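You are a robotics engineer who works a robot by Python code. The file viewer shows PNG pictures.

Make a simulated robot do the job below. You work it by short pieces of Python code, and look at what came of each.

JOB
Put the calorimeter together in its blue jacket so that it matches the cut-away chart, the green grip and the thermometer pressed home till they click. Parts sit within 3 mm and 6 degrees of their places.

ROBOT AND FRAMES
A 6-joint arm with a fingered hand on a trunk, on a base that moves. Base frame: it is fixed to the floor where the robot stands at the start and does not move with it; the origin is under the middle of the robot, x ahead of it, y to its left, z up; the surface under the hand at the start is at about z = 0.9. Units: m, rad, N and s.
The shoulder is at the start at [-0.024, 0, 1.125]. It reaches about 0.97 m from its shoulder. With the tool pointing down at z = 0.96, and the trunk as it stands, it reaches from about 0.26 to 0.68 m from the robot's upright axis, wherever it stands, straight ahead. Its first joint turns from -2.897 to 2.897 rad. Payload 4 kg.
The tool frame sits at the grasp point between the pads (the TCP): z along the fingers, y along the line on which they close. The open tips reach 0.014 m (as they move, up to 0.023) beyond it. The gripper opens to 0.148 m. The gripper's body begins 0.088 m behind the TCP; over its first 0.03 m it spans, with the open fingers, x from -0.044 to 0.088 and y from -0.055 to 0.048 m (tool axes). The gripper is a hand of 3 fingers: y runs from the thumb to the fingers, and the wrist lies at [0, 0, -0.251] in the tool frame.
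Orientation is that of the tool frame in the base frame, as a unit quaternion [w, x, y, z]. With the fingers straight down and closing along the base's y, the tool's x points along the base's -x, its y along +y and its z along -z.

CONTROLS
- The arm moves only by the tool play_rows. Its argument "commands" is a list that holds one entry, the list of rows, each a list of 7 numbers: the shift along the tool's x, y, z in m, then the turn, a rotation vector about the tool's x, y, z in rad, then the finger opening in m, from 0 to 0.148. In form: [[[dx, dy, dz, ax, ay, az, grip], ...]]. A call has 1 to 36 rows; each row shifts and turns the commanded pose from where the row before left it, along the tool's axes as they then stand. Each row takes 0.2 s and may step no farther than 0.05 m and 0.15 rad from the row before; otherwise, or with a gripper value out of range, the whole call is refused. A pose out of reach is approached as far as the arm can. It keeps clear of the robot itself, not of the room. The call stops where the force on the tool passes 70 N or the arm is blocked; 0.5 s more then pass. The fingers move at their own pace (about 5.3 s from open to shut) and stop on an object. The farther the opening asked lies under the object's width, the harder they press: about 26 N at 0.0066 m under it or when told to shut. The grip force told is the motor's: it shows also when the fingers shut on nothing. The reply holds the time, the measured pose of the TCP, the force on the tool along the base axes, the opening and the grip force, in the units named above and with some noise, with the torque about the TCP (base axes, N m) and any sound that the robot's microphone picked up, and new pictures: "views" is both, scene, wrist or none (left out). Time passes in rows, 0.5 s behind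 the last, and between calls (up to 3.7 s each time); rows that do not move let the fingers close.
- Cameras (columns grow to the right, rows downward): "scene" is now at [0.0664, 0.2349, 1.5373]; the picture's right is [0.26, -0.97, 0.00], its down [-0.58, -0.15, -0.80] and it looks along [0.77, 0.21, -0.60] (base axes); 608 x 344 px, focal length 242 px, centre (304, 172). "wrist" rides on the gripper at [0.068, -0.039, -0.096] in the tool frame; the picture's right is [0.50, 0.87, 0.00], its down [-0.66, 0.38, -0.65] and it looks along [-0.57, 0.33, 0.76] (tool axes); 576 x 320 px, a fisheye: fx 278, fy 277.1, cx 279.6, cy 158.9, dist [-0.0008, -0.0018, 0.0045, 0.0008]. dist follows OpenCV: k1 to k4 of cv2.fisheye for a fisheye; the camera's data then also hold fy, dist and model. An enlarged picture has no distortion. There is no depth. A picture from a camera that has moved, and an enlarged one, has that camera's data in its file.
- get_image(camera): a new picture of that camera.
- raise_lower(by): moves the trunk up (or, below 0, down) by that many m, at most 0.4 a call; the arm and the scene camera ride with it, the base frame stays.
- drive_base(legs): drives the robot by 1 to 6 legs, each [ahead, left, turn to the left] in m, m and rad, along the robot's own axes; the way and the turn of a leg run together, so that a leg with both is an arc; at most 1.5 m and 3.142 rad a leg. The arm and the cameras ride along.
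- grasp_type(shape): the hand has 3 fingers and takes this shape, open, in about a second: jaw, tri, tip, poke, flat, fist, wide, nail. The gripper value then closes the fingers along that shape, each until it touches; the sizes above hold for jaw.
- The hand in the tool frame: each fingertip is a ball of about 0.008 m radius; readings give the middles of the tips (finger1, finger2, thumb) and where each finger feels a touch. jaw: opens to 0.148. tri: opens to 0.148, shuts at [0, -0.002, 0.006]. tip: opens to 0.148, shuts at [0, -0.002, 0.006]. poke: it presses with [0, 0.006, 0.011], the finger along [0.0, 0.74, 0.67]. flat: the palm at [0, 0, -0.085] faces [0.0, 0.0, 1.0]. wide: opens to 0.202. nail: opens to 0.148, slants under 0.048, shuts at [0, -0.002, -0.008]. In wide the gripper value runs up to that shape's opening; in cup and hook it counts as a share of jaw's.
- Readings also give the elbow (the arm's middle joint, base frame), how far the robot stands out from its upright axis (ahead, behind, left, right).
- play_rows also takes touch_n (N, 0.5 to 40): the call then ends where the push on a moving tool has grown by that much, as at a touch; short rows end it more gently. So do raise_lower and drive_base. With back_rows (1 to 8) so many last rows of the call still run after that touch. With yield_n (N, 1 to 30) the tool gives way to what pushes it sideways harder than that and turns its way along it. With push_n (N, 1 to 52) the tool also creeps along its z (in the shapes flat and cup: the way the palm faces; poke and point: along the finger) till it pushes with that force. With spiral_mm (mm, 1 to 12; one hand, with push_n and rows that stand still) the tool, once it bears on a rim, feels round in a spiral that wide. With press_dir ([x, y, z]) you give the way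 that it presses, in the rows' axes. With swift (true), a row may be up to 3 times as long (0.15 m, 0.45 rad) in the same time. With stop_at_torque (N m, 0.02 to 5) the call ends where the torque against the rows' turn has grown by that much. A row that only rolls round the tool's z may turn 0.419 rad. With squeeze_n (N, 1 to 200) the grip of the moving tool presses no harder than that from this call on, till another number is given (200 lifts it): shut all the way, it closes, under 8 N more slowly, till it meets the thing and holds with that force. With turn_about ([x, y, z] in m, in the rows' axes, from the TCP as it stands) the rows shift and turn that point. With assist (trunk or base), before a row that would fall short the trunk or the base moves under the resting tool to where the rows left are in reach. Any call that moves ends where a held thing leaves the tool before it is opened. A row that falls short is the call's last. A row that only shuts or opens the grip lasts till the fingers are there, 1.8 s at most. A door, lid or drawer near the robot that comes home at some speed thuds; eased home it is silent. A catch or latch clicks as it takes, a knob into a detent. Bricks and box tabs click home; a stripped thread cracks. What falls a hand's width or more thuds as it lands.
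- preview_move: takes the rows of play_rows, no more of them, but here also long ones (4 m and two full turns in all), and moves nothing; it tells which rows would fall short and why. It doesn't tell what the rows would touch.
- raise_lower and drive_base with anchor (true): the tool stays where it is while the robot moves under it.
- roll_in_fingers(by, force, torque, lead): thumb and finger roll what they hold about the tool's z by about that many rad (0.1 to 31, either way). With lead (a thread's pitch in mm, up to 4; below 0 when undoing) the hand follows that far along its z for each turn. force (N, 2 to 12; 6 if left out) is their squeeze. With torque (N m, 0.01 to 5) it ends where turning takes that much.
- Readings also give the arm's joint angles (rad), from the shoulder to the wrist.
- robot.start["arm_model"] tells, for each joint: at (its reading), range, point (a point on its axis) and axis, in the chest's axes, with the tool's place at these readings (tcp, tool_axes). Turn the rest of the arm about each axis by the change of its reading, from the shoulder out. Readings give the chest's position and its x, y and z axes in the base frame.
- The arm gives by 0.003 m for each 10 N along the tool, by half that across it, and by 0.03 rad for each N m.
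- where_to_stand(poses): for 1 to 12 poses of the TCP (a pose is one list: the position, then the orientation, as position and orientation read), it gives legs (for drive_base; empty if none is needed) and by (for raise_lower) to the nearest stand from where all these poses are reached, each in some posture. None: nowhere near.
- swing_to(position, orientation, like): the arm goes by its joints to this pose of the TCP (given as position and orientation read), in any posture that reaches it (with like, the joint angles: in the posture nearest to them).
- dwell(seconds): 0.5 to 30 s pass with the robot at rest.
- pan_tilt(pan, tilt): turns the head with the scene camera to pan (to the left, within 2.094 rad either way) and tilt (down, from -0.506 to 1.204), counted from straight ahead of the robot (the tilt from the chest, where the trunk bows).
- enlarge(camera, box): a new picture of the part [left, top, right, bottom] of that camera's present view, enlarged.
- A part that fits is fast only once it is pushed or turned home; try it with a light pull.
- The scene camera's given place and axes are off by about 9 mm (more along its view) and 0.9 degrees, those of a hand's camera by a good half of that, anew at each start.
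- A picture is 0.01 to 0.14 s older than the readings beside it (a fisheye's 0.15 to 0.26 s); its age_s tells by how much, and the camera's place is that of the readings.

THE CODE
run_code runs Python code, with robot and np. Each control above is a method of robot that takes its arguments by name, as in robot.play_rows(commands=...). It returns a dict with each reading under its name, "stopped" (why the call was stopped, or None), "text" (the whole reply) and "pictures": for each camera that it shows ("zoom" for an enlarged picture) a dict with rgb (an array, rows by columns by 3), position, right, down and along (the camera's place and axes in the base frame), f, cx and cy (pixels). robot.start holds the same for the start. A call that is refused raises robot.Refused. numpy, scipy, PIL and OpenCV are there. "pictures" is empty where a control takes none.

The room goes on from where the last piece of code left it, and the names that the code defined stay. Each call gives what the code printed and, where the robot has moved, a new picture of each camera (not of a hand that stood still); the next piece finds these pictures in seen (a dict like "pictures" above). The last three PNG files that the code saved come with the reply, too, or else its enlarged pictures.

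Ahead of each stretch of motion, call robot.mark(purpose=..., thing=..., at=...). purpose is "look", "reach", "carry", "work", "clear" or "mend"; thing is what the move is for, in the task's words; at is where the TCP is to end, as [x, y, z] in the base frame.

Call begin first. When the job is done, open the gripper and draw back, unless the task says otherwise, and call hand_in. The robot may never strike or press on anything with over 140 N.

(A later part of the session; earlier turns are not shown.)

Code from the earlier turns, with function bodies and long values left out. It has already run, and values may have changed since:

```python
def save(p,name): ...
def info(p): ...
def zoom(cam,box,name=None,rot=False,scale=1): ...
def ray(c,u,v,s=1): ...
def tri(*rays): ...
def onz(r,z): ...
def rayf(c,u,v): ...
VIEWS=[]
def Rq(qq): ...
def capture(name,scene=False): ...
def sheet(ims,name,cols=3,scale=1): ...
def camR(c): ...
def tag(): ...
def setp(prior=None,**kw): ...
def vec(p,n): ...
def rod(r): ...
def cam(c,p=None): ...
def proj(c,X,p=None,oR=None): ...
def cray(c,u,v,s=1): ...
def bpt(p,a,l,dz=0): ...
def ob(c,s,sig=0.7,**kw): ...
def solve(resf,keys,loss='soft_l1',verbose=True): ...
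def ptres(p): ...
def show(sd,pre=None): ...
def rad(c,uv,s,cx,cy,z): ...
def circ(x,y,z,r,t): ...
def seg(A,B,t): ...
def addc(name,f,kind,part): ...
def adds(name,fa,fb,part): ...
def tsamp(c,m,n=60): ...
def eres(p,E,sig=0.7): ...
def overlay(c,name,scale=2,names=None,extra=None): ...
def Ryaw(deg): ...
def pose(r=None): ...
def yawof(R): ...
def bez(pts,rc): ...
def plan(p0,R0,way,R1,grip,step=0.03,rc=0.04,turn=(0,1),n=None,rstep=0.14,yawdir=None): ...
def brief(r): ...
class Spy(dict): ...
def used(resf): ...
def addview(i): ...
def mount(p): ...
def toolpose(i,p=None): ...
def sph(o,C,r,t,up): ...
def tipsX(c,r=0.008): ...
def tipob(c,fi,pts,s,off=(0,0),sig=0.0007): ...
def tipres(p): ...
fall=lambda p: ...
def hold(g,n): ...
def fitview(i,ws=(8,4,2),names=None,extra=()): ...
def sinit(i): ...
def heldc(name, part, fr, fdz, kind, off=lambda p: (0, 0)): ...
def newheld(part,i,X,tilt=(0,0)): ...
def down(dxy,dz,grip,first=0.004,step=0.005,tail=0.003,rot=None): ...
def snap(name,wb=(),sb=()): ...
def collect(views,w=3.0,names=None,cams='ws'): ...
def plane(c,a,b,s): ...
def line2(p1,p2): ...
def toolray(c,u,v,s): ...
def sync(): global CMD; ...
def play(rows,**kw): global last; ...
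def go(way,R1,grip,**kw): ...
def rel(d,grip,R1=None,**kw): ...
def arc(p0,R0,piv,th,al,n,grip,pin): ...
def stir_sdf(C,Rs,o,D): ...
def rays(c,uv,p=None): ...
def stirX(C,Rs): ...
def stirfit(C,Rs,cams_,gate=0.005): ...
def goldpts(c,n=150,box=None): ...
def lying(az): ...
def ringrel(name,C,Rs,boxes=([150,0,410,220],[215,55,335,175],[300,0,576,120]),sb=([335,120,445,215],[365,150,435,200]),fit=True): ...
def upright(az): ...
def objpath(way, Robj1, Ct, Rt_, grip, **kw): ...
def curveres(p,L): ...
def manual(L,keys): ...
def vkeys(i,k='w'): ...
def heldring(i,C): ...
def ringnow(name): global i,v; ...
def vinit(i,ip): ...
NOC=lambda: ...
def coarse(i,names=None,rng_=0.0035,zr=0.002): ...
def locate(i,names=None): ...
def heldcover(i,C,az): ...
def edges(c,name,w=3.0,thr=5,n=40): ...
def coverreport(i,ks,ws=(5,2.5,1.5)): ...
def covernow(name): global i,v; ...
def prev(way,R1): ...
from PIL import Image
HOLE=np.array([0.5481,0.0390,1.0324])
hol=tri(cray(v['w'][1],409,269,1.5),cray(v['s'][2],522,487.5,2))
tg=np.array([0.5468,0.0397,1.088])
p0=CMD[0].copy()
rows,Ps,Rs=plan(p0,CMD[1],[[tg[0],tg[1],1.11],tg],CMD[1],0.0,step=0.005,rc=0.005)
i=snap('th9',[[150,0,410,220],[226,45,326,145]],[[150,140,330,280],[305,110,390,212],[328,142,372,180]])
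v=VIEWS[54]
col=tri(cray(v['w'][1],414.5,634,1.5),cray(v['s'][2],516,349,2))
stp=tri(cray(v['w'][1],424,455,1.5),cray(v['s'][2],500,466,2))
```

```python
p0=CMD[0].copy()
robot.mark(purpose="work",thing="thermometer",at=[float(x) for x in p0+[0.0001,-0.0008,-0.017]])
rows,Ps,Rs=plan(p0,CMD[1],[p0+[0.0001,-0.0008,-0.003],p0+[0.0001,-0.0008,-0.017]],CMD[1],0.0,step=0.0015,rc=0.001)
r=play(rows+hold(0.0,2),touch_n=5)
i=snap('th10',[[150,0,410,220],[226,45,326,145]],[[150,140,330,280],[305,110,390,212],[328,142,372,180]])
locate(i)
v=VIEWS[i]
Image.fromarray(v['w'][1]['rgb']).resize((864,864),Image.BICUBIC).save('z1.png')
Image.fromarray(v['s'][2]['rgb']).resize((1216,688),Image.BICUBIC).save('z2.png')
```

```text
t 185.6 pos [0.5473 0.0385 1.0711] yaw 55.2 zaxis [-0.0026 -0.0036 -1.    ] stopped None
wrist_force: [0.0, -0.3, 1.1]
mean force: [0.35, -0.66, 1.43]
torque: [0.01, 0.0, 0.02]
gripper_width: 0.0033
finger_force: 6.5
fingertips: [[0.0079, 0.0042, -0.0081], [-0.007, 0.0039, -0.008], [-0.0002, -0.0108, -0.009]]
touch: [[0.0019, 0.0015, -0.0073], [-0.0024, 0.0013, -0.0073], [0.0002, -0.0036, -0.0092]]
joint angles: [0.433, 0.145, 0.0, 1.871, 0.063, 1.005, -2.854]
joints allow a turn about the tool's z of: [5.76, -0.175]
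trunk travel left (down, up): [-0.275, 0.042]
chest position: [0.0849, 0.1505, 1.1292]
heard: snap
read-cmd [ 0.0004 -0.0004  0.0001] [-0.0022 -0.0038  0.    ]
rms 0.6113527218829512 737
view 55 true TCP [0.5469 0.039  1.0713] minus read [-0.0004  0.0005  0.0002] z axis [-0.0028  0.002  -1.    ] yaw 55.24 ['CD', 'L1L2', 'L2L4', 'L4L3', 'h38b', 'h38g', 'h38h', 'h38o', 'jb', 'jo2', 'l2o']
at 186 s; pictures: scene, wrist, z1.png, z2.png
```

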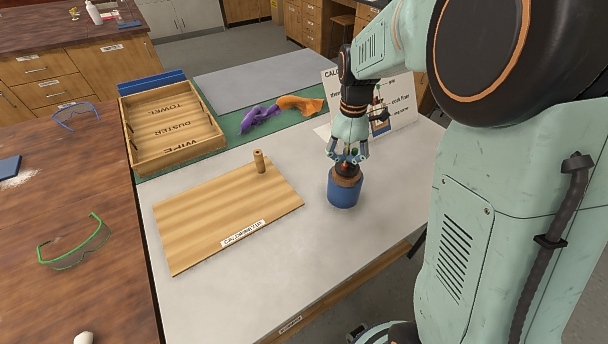

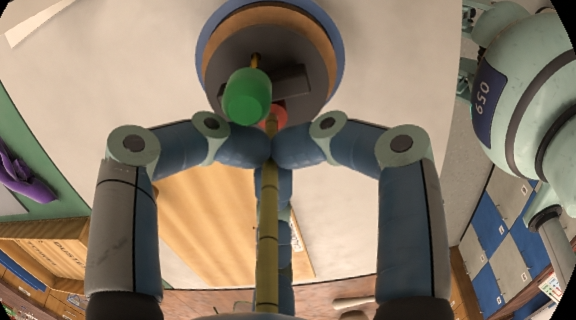

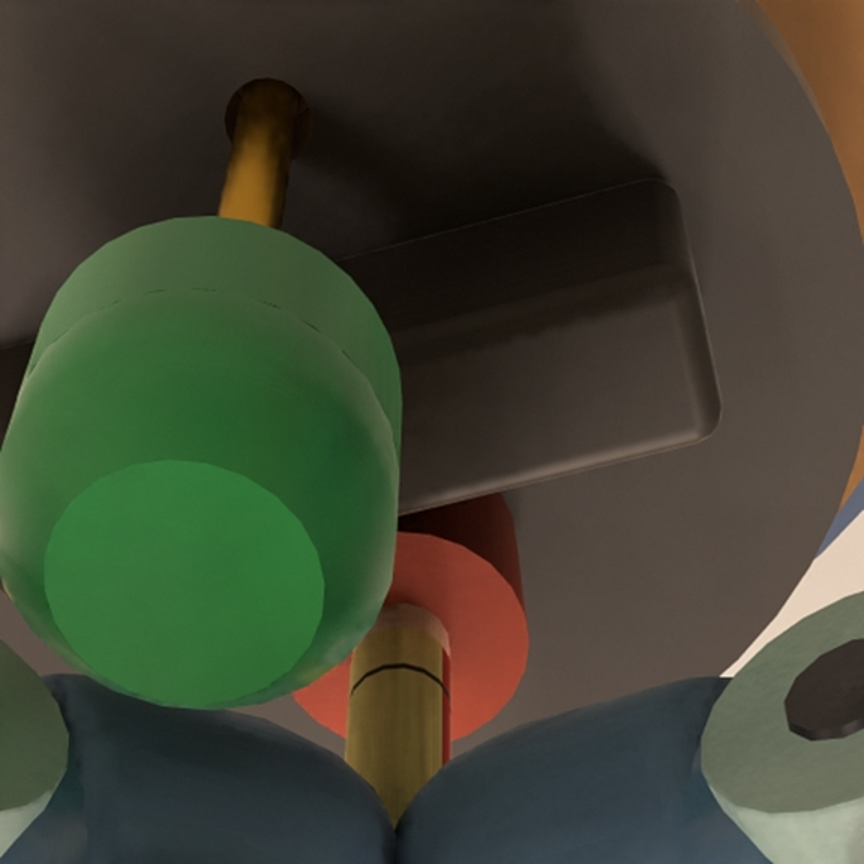

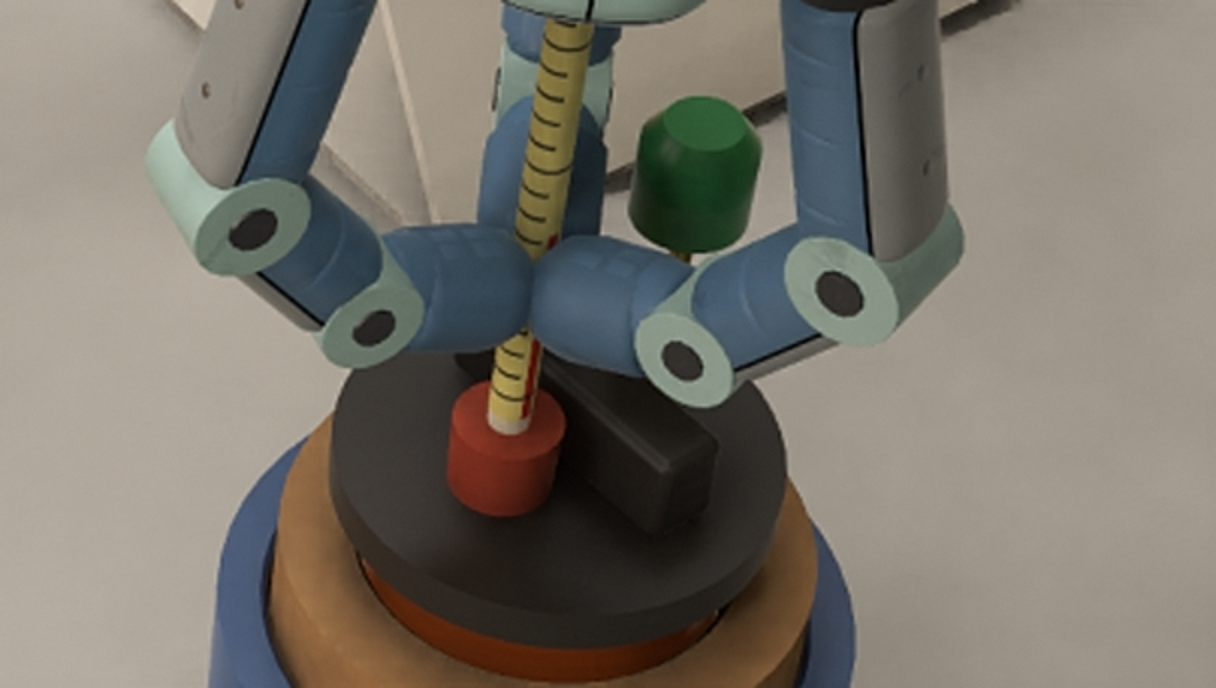

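```python
v=VIEWS[55]
print('collar top',tri(cray(v['w'][1],403,638,1.5),cray(v['s'][2],508.5,421,2)))
p0=CMD[0].copy(); PSEAT=p0.copy()
robot.mark(purpose="work",thing="thermometer",at=[float(x) for x in p0+[0,0,0.004]])
r=play(rel([0,0,0.004],0.0,n=3)+hold(0.0,3))
i=snap('th11',[[150,0,410,220],[226,45,326,145]],[[150,140,330,280],[305,110,390,212],[328,142,372,180]])
v=VIEWS[i]
Image.fromarray(v['s'][2]['rgb']).resize((1216,688),Image.BICUBIC).save('z2.png')
```

```text
collar top (array([0.5481, 0.0388, 1.0451]), [0.0002, 0.0002])
t 186.8 pos [0.5472 0.0392 1.0744] yaw 55.2 zaxis [-0.0026 -0.0036 -1.    ] stopped None
wrist_force: [0.3, -0.6, -0.2]
mean force: [0.03, 0.01, -0.63]
torque: [0.01, -0.03, 0.02]
gripper_width: 0.0035
finger_force: 6.1
fingertips: [[0.0079, 0.0042, -0.0081], [-0.007, 0.0039, -0.008], [-0.0002, -0.0108, -0.009]]
touch: [[0.0011, 0.0006, -0.0077], [-0.0029, 0.0008, -0.0084], [0.0, -0.0048, -0.0093]]
joint angles: [0.435, 0.143, 0.0, 1.864, 0.063, 1.016, -2.854]
joints allow a turn about the tool's z of: [5.76, -0.175]
trunk travel left (down, up): [-0.275, 0.042]
chest position: [0.0849, 0.1505, 1.1292]
read-cmd [ 0.0003  0.0003 -0.0006] [-0.0022 -0.0038  0.    ]
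at 187 s; pictures: scene, wrist, z2.png
```

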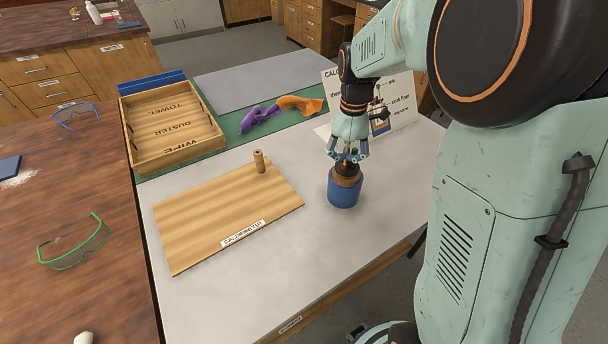

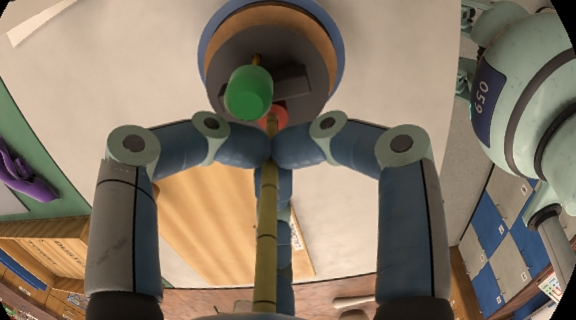

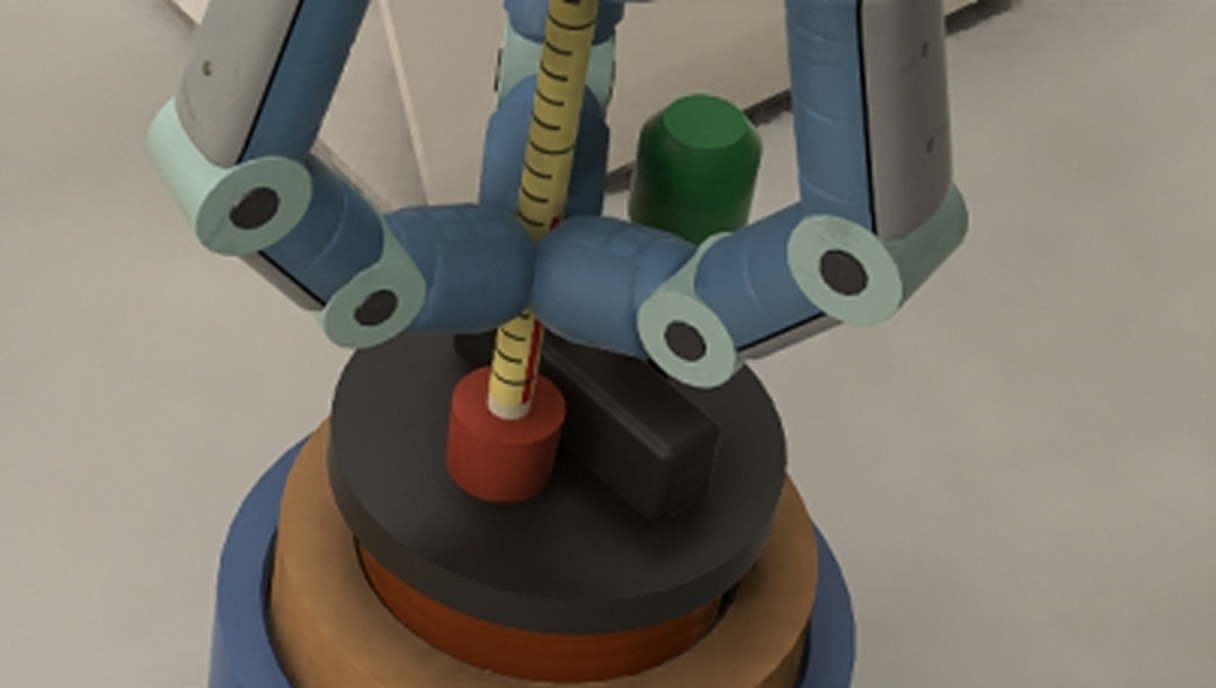

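```python
robot.mark(purpose="work",thing="thermometer",at=[float(x) for x in PSEAT+[0,0,-0.0005]])
r=play(rel([0,0,-0.0045],0.0,n=4)+hold(0.0,2))
a=zoom('scene',[328,142,372,180])
Image.fromarray(np.vstack([VIEWS[55]['s'][2]['rgb'],a['rgb']])).save('z1.png')
d=np.abs(a['rgb'].astype(float)-VIEWS[55]['s'][2]['rgb'])[200:340,160:400].mean(); d2=np.abs(a['rgb'].astype(float)-VIEWS[56]['s'][2]['rgb'])[200:340,160:400].mean()
print(d,d2)
if not r['stopped'] and d<d2*0.7:
    robot.mark(purpose="clear",thing="thermometer",at=[float(CMD[0][0]),float(CMD[0][1]),1.19])
    r=play(hold(0.034,1))
    i=snap('th12',[[150,0,410,220],[226,45,326,145]],[[150,140,330,280],[305,110,390,212],[328,142,372,180]])
    v=VIEWS[i]
    Image.fromarray(v['s'][2]['rgb']).resize((1216,688),Image.BICUBIC).save('z2.png')
```

```text
t 188.1 pos [0.5468 0.0389 1.0706] yaw 55.2 zaxis [-0.0026 -0.0036 -1.    ] stopped None
wrist_force: [0.2, 1.6, 3.0]
mean force: [-0.22, 0.29, 2.1]
torque: [0.01, 0.0, 0.02]
gripper_width: 0.0033
finger_force: 5.7
fingertips: [[0.0079, 0.0042, -0.0081], [-0.0076, 0.0042, -0.0086], [-0.0002, -0.0108, -0.009]]
touch: [[0.0024, 0.0008, -0.0082], [-0.003, 0.0008, -0.0072], [-0.0001, -0.005, -0.0091]]
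joint angles: [0.431, 0.145, 0.0, 1.873, 0.063, 1.005, -2.852]
joints allow a turn about the tool's z of: [5.76, -0.175]
trunk travel left (down, up): [-0.275, 0.042]
chest position: [0.0847, 0.1506, 1.1292]
read-cmd [-0.0001  0.      0.0001] [-0.0022 -0.0038  0.    ]
3.5527281746031747 6.426755952380953
t 189.5 pos [0.5464 0.0401 1.0708] yaw 55.2 zaxis [-0.0026 -0.0036 -1.    ] stopped None
wrist_force: [-0.7, -0.8, 0.2]
mean force: [-0.16, 0.1, 0.8]
torque: [-0.02, 0.01, 0.01]
gripper_width: 0.0341
finger_force: 0.0
fingertips: [[0.0227, 0.0136, -0.0077], [-0.0222, 0.012, -0.0079], [-0.0006, -0.0246, -0.008]]
joint angles: [0.431, 0.147, 0.0, 1.873, 0.063, 1.004, -2.852]
joints allow a turn about the tool's z of: [5.76, -0.175]
trunk travel left (down, up): [-0.275, 0.042]
chest position: [0.0849, 0.1505, 1.1292]
read-cmd [-0.0005  0.0012  0.0003] [-0.0022 -0.0038  0.    ]
at 190 s; pictures: scene, wrist, z1.png, z2.png
```

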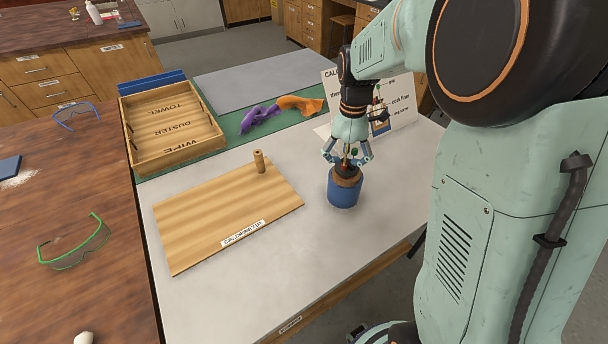

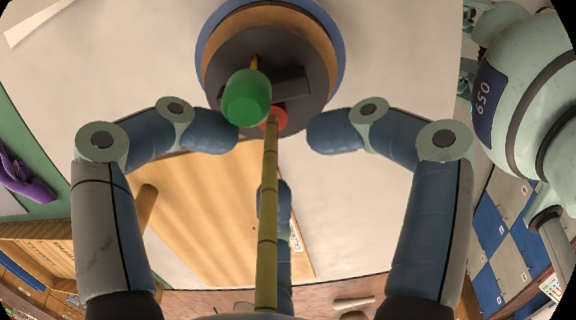

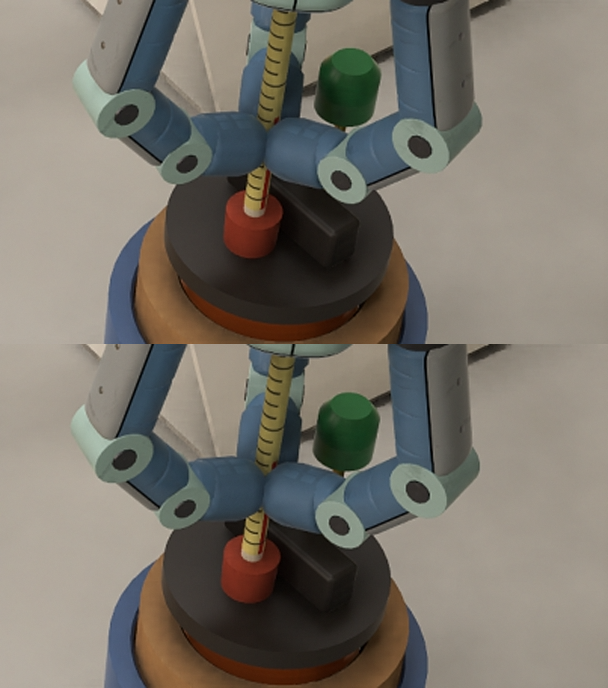

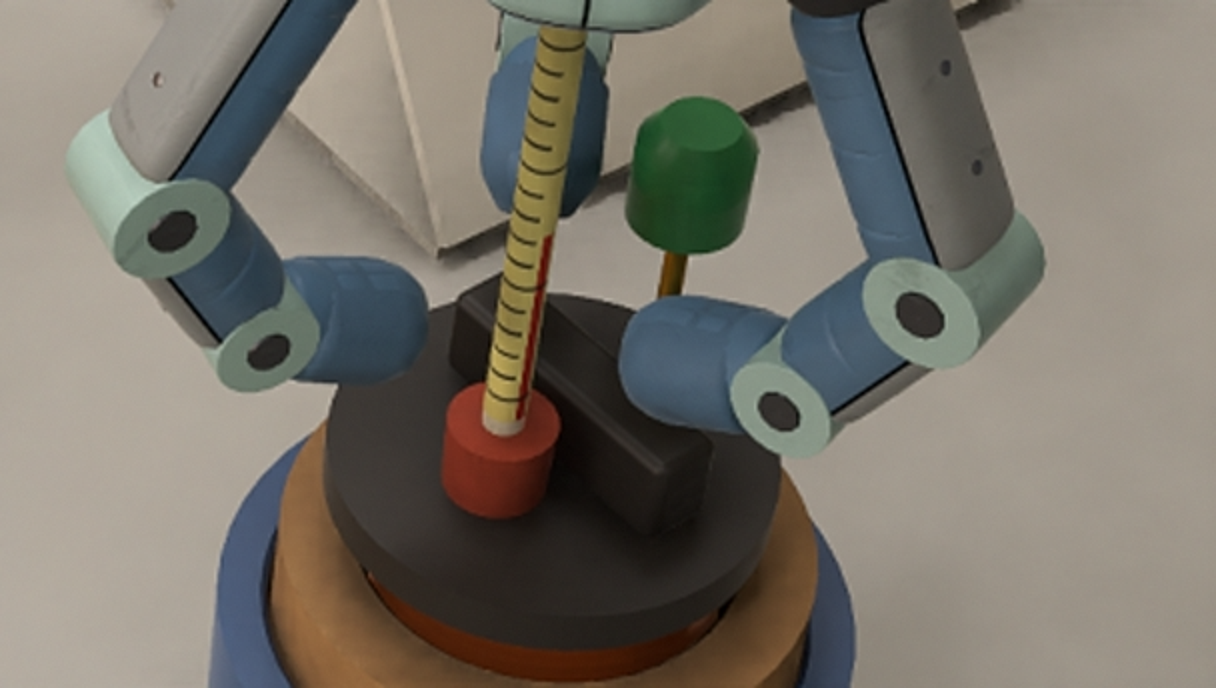

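```python
p0=CMD[0].copy()
end=[0.53,0.04,1.26]
rows,Ps,Rs=plan(p0,CMD[1],[[p0[0]+0.0008,p0[1],1.21],end],Ryaw(52),lambda s:0.034 if s<0.25 else 0.12,step=0.022,rc=0.02,turn=(0.6,1))
print(np.round(np.array(Ps),4)); print([round(x[6],3) for x in rows])
pv=robot.preview_move(commands=[rows])['text']; print(pv)
if pv.startswith('every row'):
    robot.mark(purpose="clear",thing="thermometer",at=end)
    r=play(rows+hold(0.12,2))
    i=snap('fin',[[150,0,410,220],[221,0,331,110]],[[150,140,330,280],[305,110,390,212],[325,128,375,185]])
    locate(i)
    v=VIEWS[i]
    Image.fromarray(v['w'][1]['rgb']).resize((864,864),Image.BICUBIC).save('z1.png')
    Image.fromarray(v['s'][2]['rgb']).resize((1216,688),Image.BICUBIC).save('z2.png')
    Image.fromarray(v['s'][1]['rgb']).resize((1216,688),Image.BICUBIC).save('z3.png')
```

```text
[[0.5469 0.0389 1.0705]
 [0.5469 0.0389 1.0741]
 [0.547  0.0389 1.0847]
 [0.5471 0.0389 1.1025]
 [0.5472 0.0389 1.1239]
 [0.5473 0.0389 1.1452]
 [0.5475 0.0389 1.1666]
 [0.5476 0.0389 1.1879]
 [0.5461 0.039  1.2092]
 [0.5407 0.0393 1.2298]
 [0.5347 0.0397 1.2466]
 [0.5312 0.0399 1.2566]
 [0.53   0.04   1.26  ]]
[0.034, 0.034, 0.12, 0.12, 0.12, 0.12, 0.12, 0.12, 0.12, 0.12, 0.12, 0.12]
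every row is in reach
fingertips at the last pose, as now bent (base frame): [[0.506, 0.031, 1.269], [0.534, 0.065, 1.269], [0.55, 0.025, 1.269]]
t 192.4 pos [0.5312 0.0383 1.2607] yaw 52.1 zaxis [ 0.0009 -0.0018 -1.    ] stopped None
wrist_force: [-0.1, -0.2, -0.1]
mean force: [-0.04, 0.05, 0.28]
torque: [0.01, 0.0, 0.0]
gripper_width: 0.119
finger_force: 0.1
fingertips: [[0.0581, 0.0342, 0.0064], [-0.0579, 0.0348, 0.0067], [0.0001, -0.0678, 0.0071]]
joint angles: [0.473, 0.003, 0.0, 1.501, 0.059, 1.518, -2.806]
joints allow a turn about the tool's z of: [5.76, -0.175]
trunk travel left (down, up): [-0.275, 0.042]
chest position: [0.0849, 0.1505, 1.1292]
read-cmd [ 0.0012 -0.0017  0.0007] [ 0.0009 -0.0018  0.    ]
rms 0.7728000580552051 827
view 58 true TCP [0.5309 0.0371 1.2587] minus read [-0.0003 -0.0012 -0.002 ] z axis [ 0.0012  0.0055 -1.    ] yaw 52.22 ['CD', 'L1L2', 'L2L4', 'L3L1', 'L4L3', 'h38b', 'h38o', 'jb', 'jo2', 'l2o']
at 192 s; pictures: scene, wrist, z1.png, z2.png, z3.png
```

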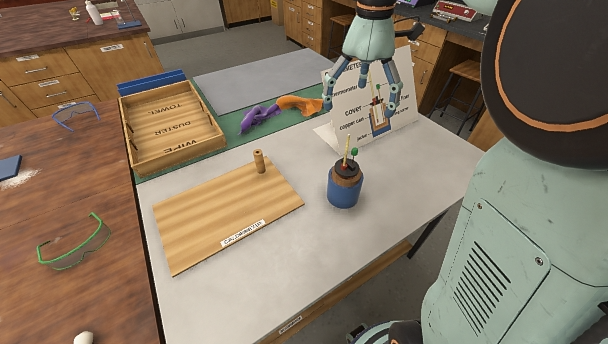

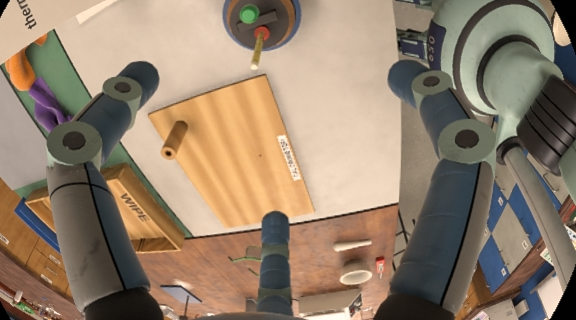

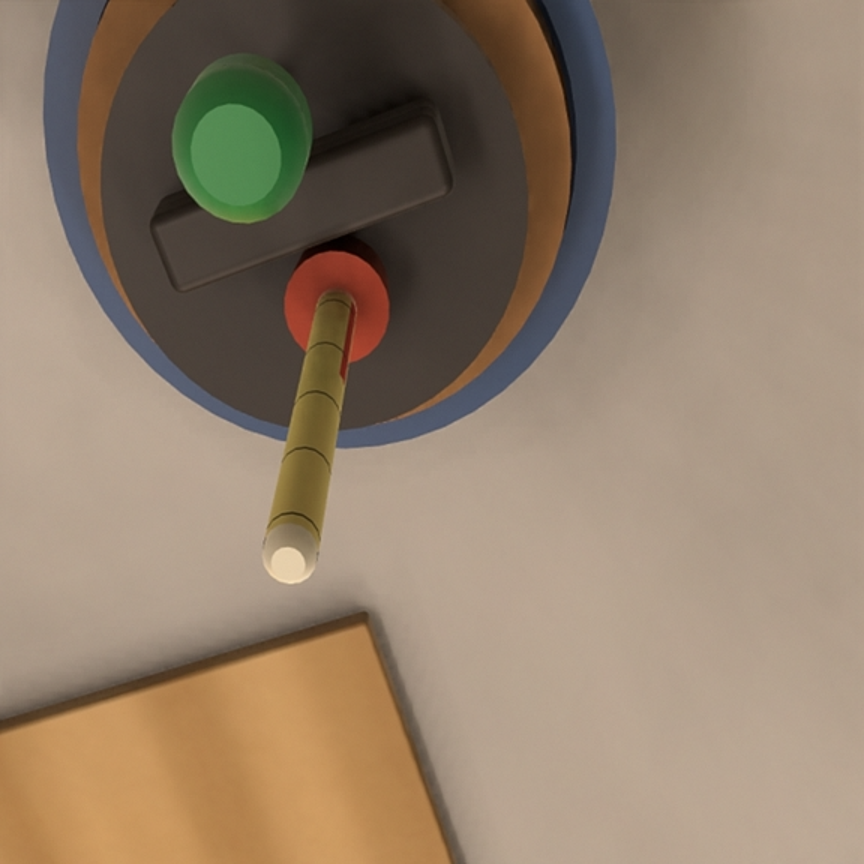

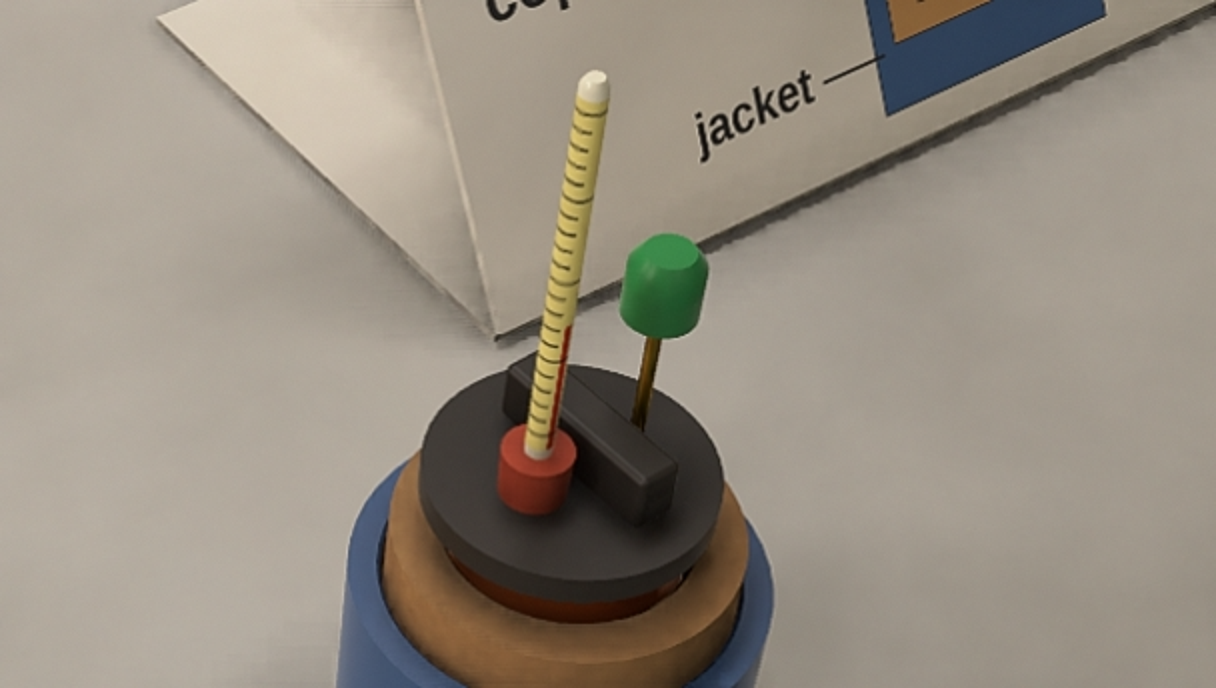

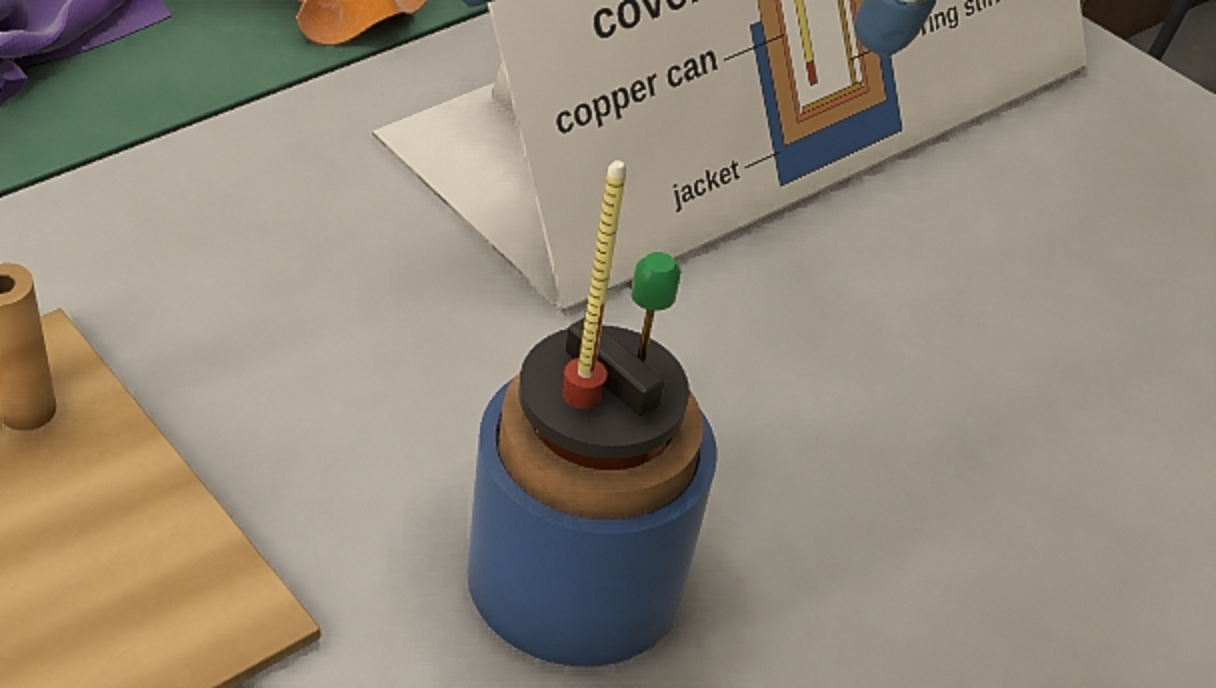

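```python
v=VIEWS[58]
tt=tri(cray(v['w'][1],288,564,1.5),cray(v['s'][2],596,77,2))
cc=tri(cray(v['w'][1],337,306,1.5),cray(v['s'][2],538,451,2))
gg=tri(cray(v['w'][1],236,154,1.5),cray(v['s'][2],669,251,2))
print('thermo top',tt,'\ncollar top',cc,'\ngrip top',gg)
d=tt[0]-cc[0]; print('tilt deg',np.degrees(np.arctan2(np.hypot(d[0],d[1]),d[2])))
overlay(v['s'][2],'z1.png',2,names=['h38o','h38b','l2o','jo2'])
a=zoom('scene',[318,55,428,152])
Image.fromarray(a['rgb']).resize((1216,688),Image.BICUBIC).save('z2.png')
a=zoom('scene',[355,75,405,140])
Image.fromarray(a['rgb']).resize((1216,688),Image.BICUBIC).save('z3.png')
```

```text
thermo top (array([0.5487, 0.0385, 1.1519]), [0.0005, 0.0005]) 
collar top (array([0.5483, 0.039 , 1.0449]), [0.0003, 0.0003]) 
grip top (array([0.5538, 0.0075, 1.0891]), [0.0005, 0.0005])
tilt deg 0.3343702635438787
at 192 s; pictures: z1.png, z2.png, z3.png
```

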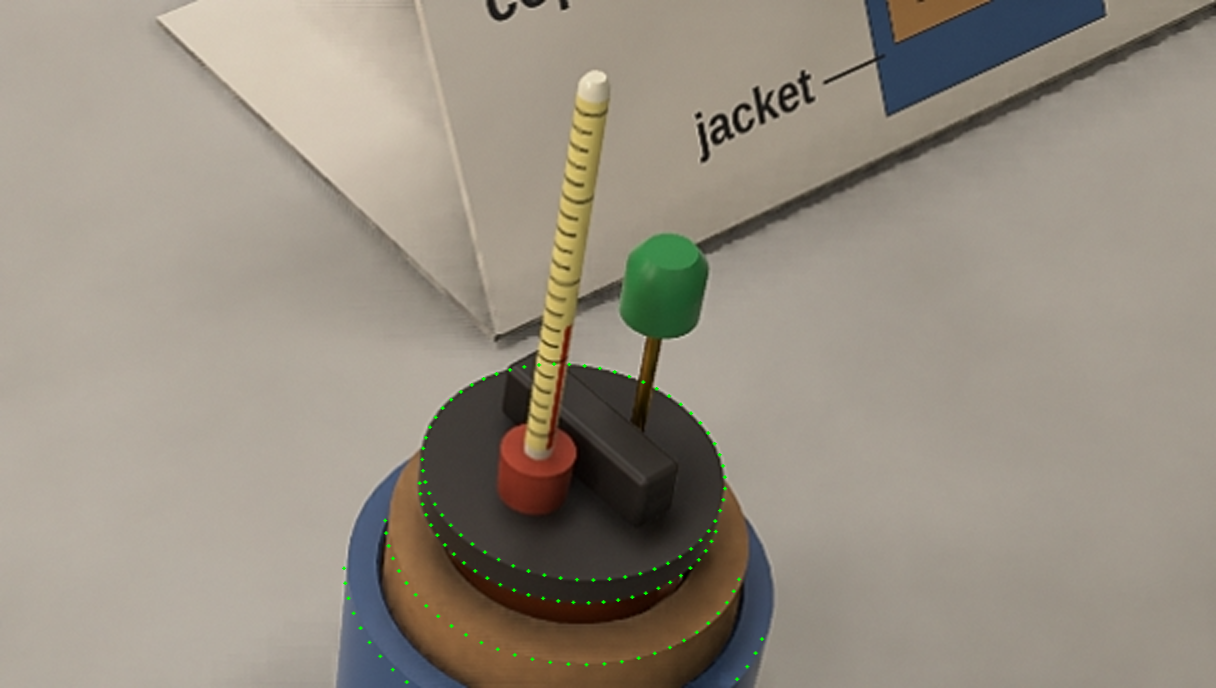

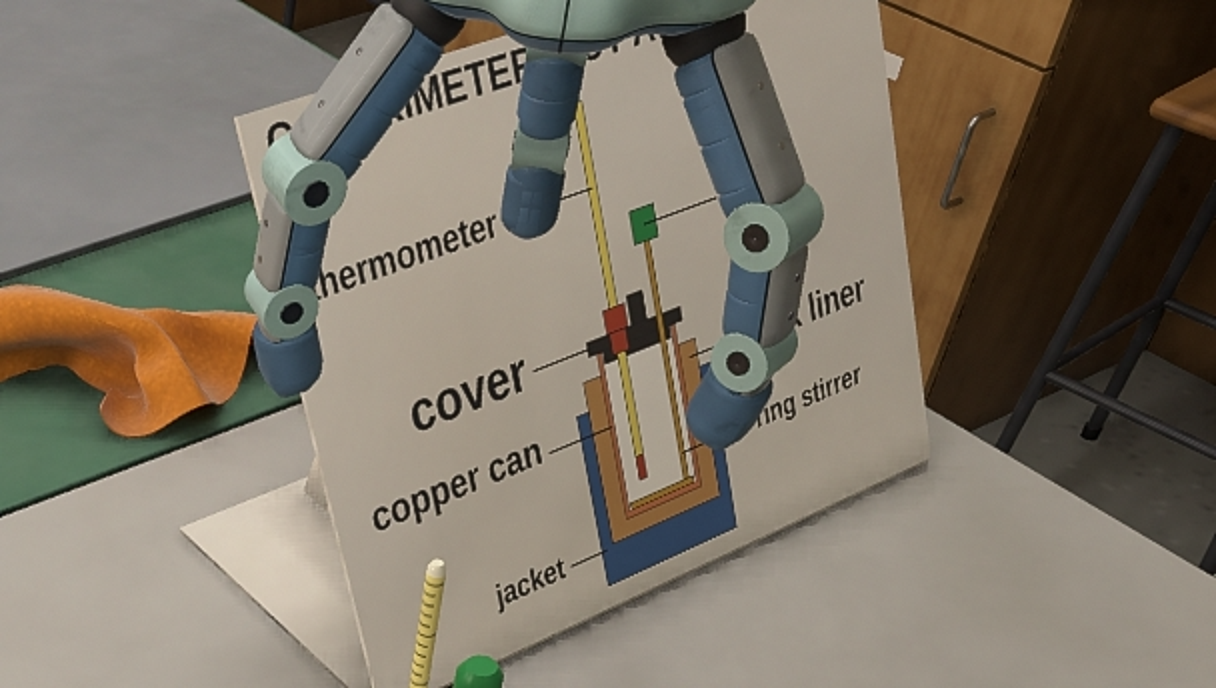

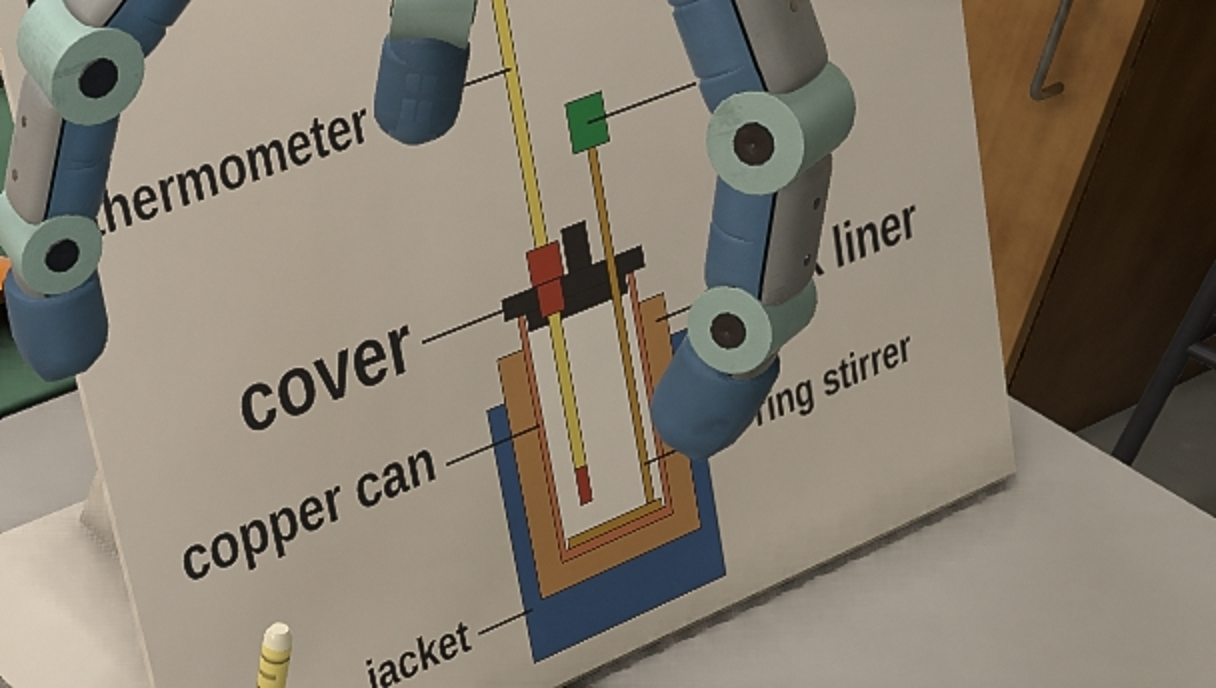

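Request:
hand_in()

```text
Handed in.
```

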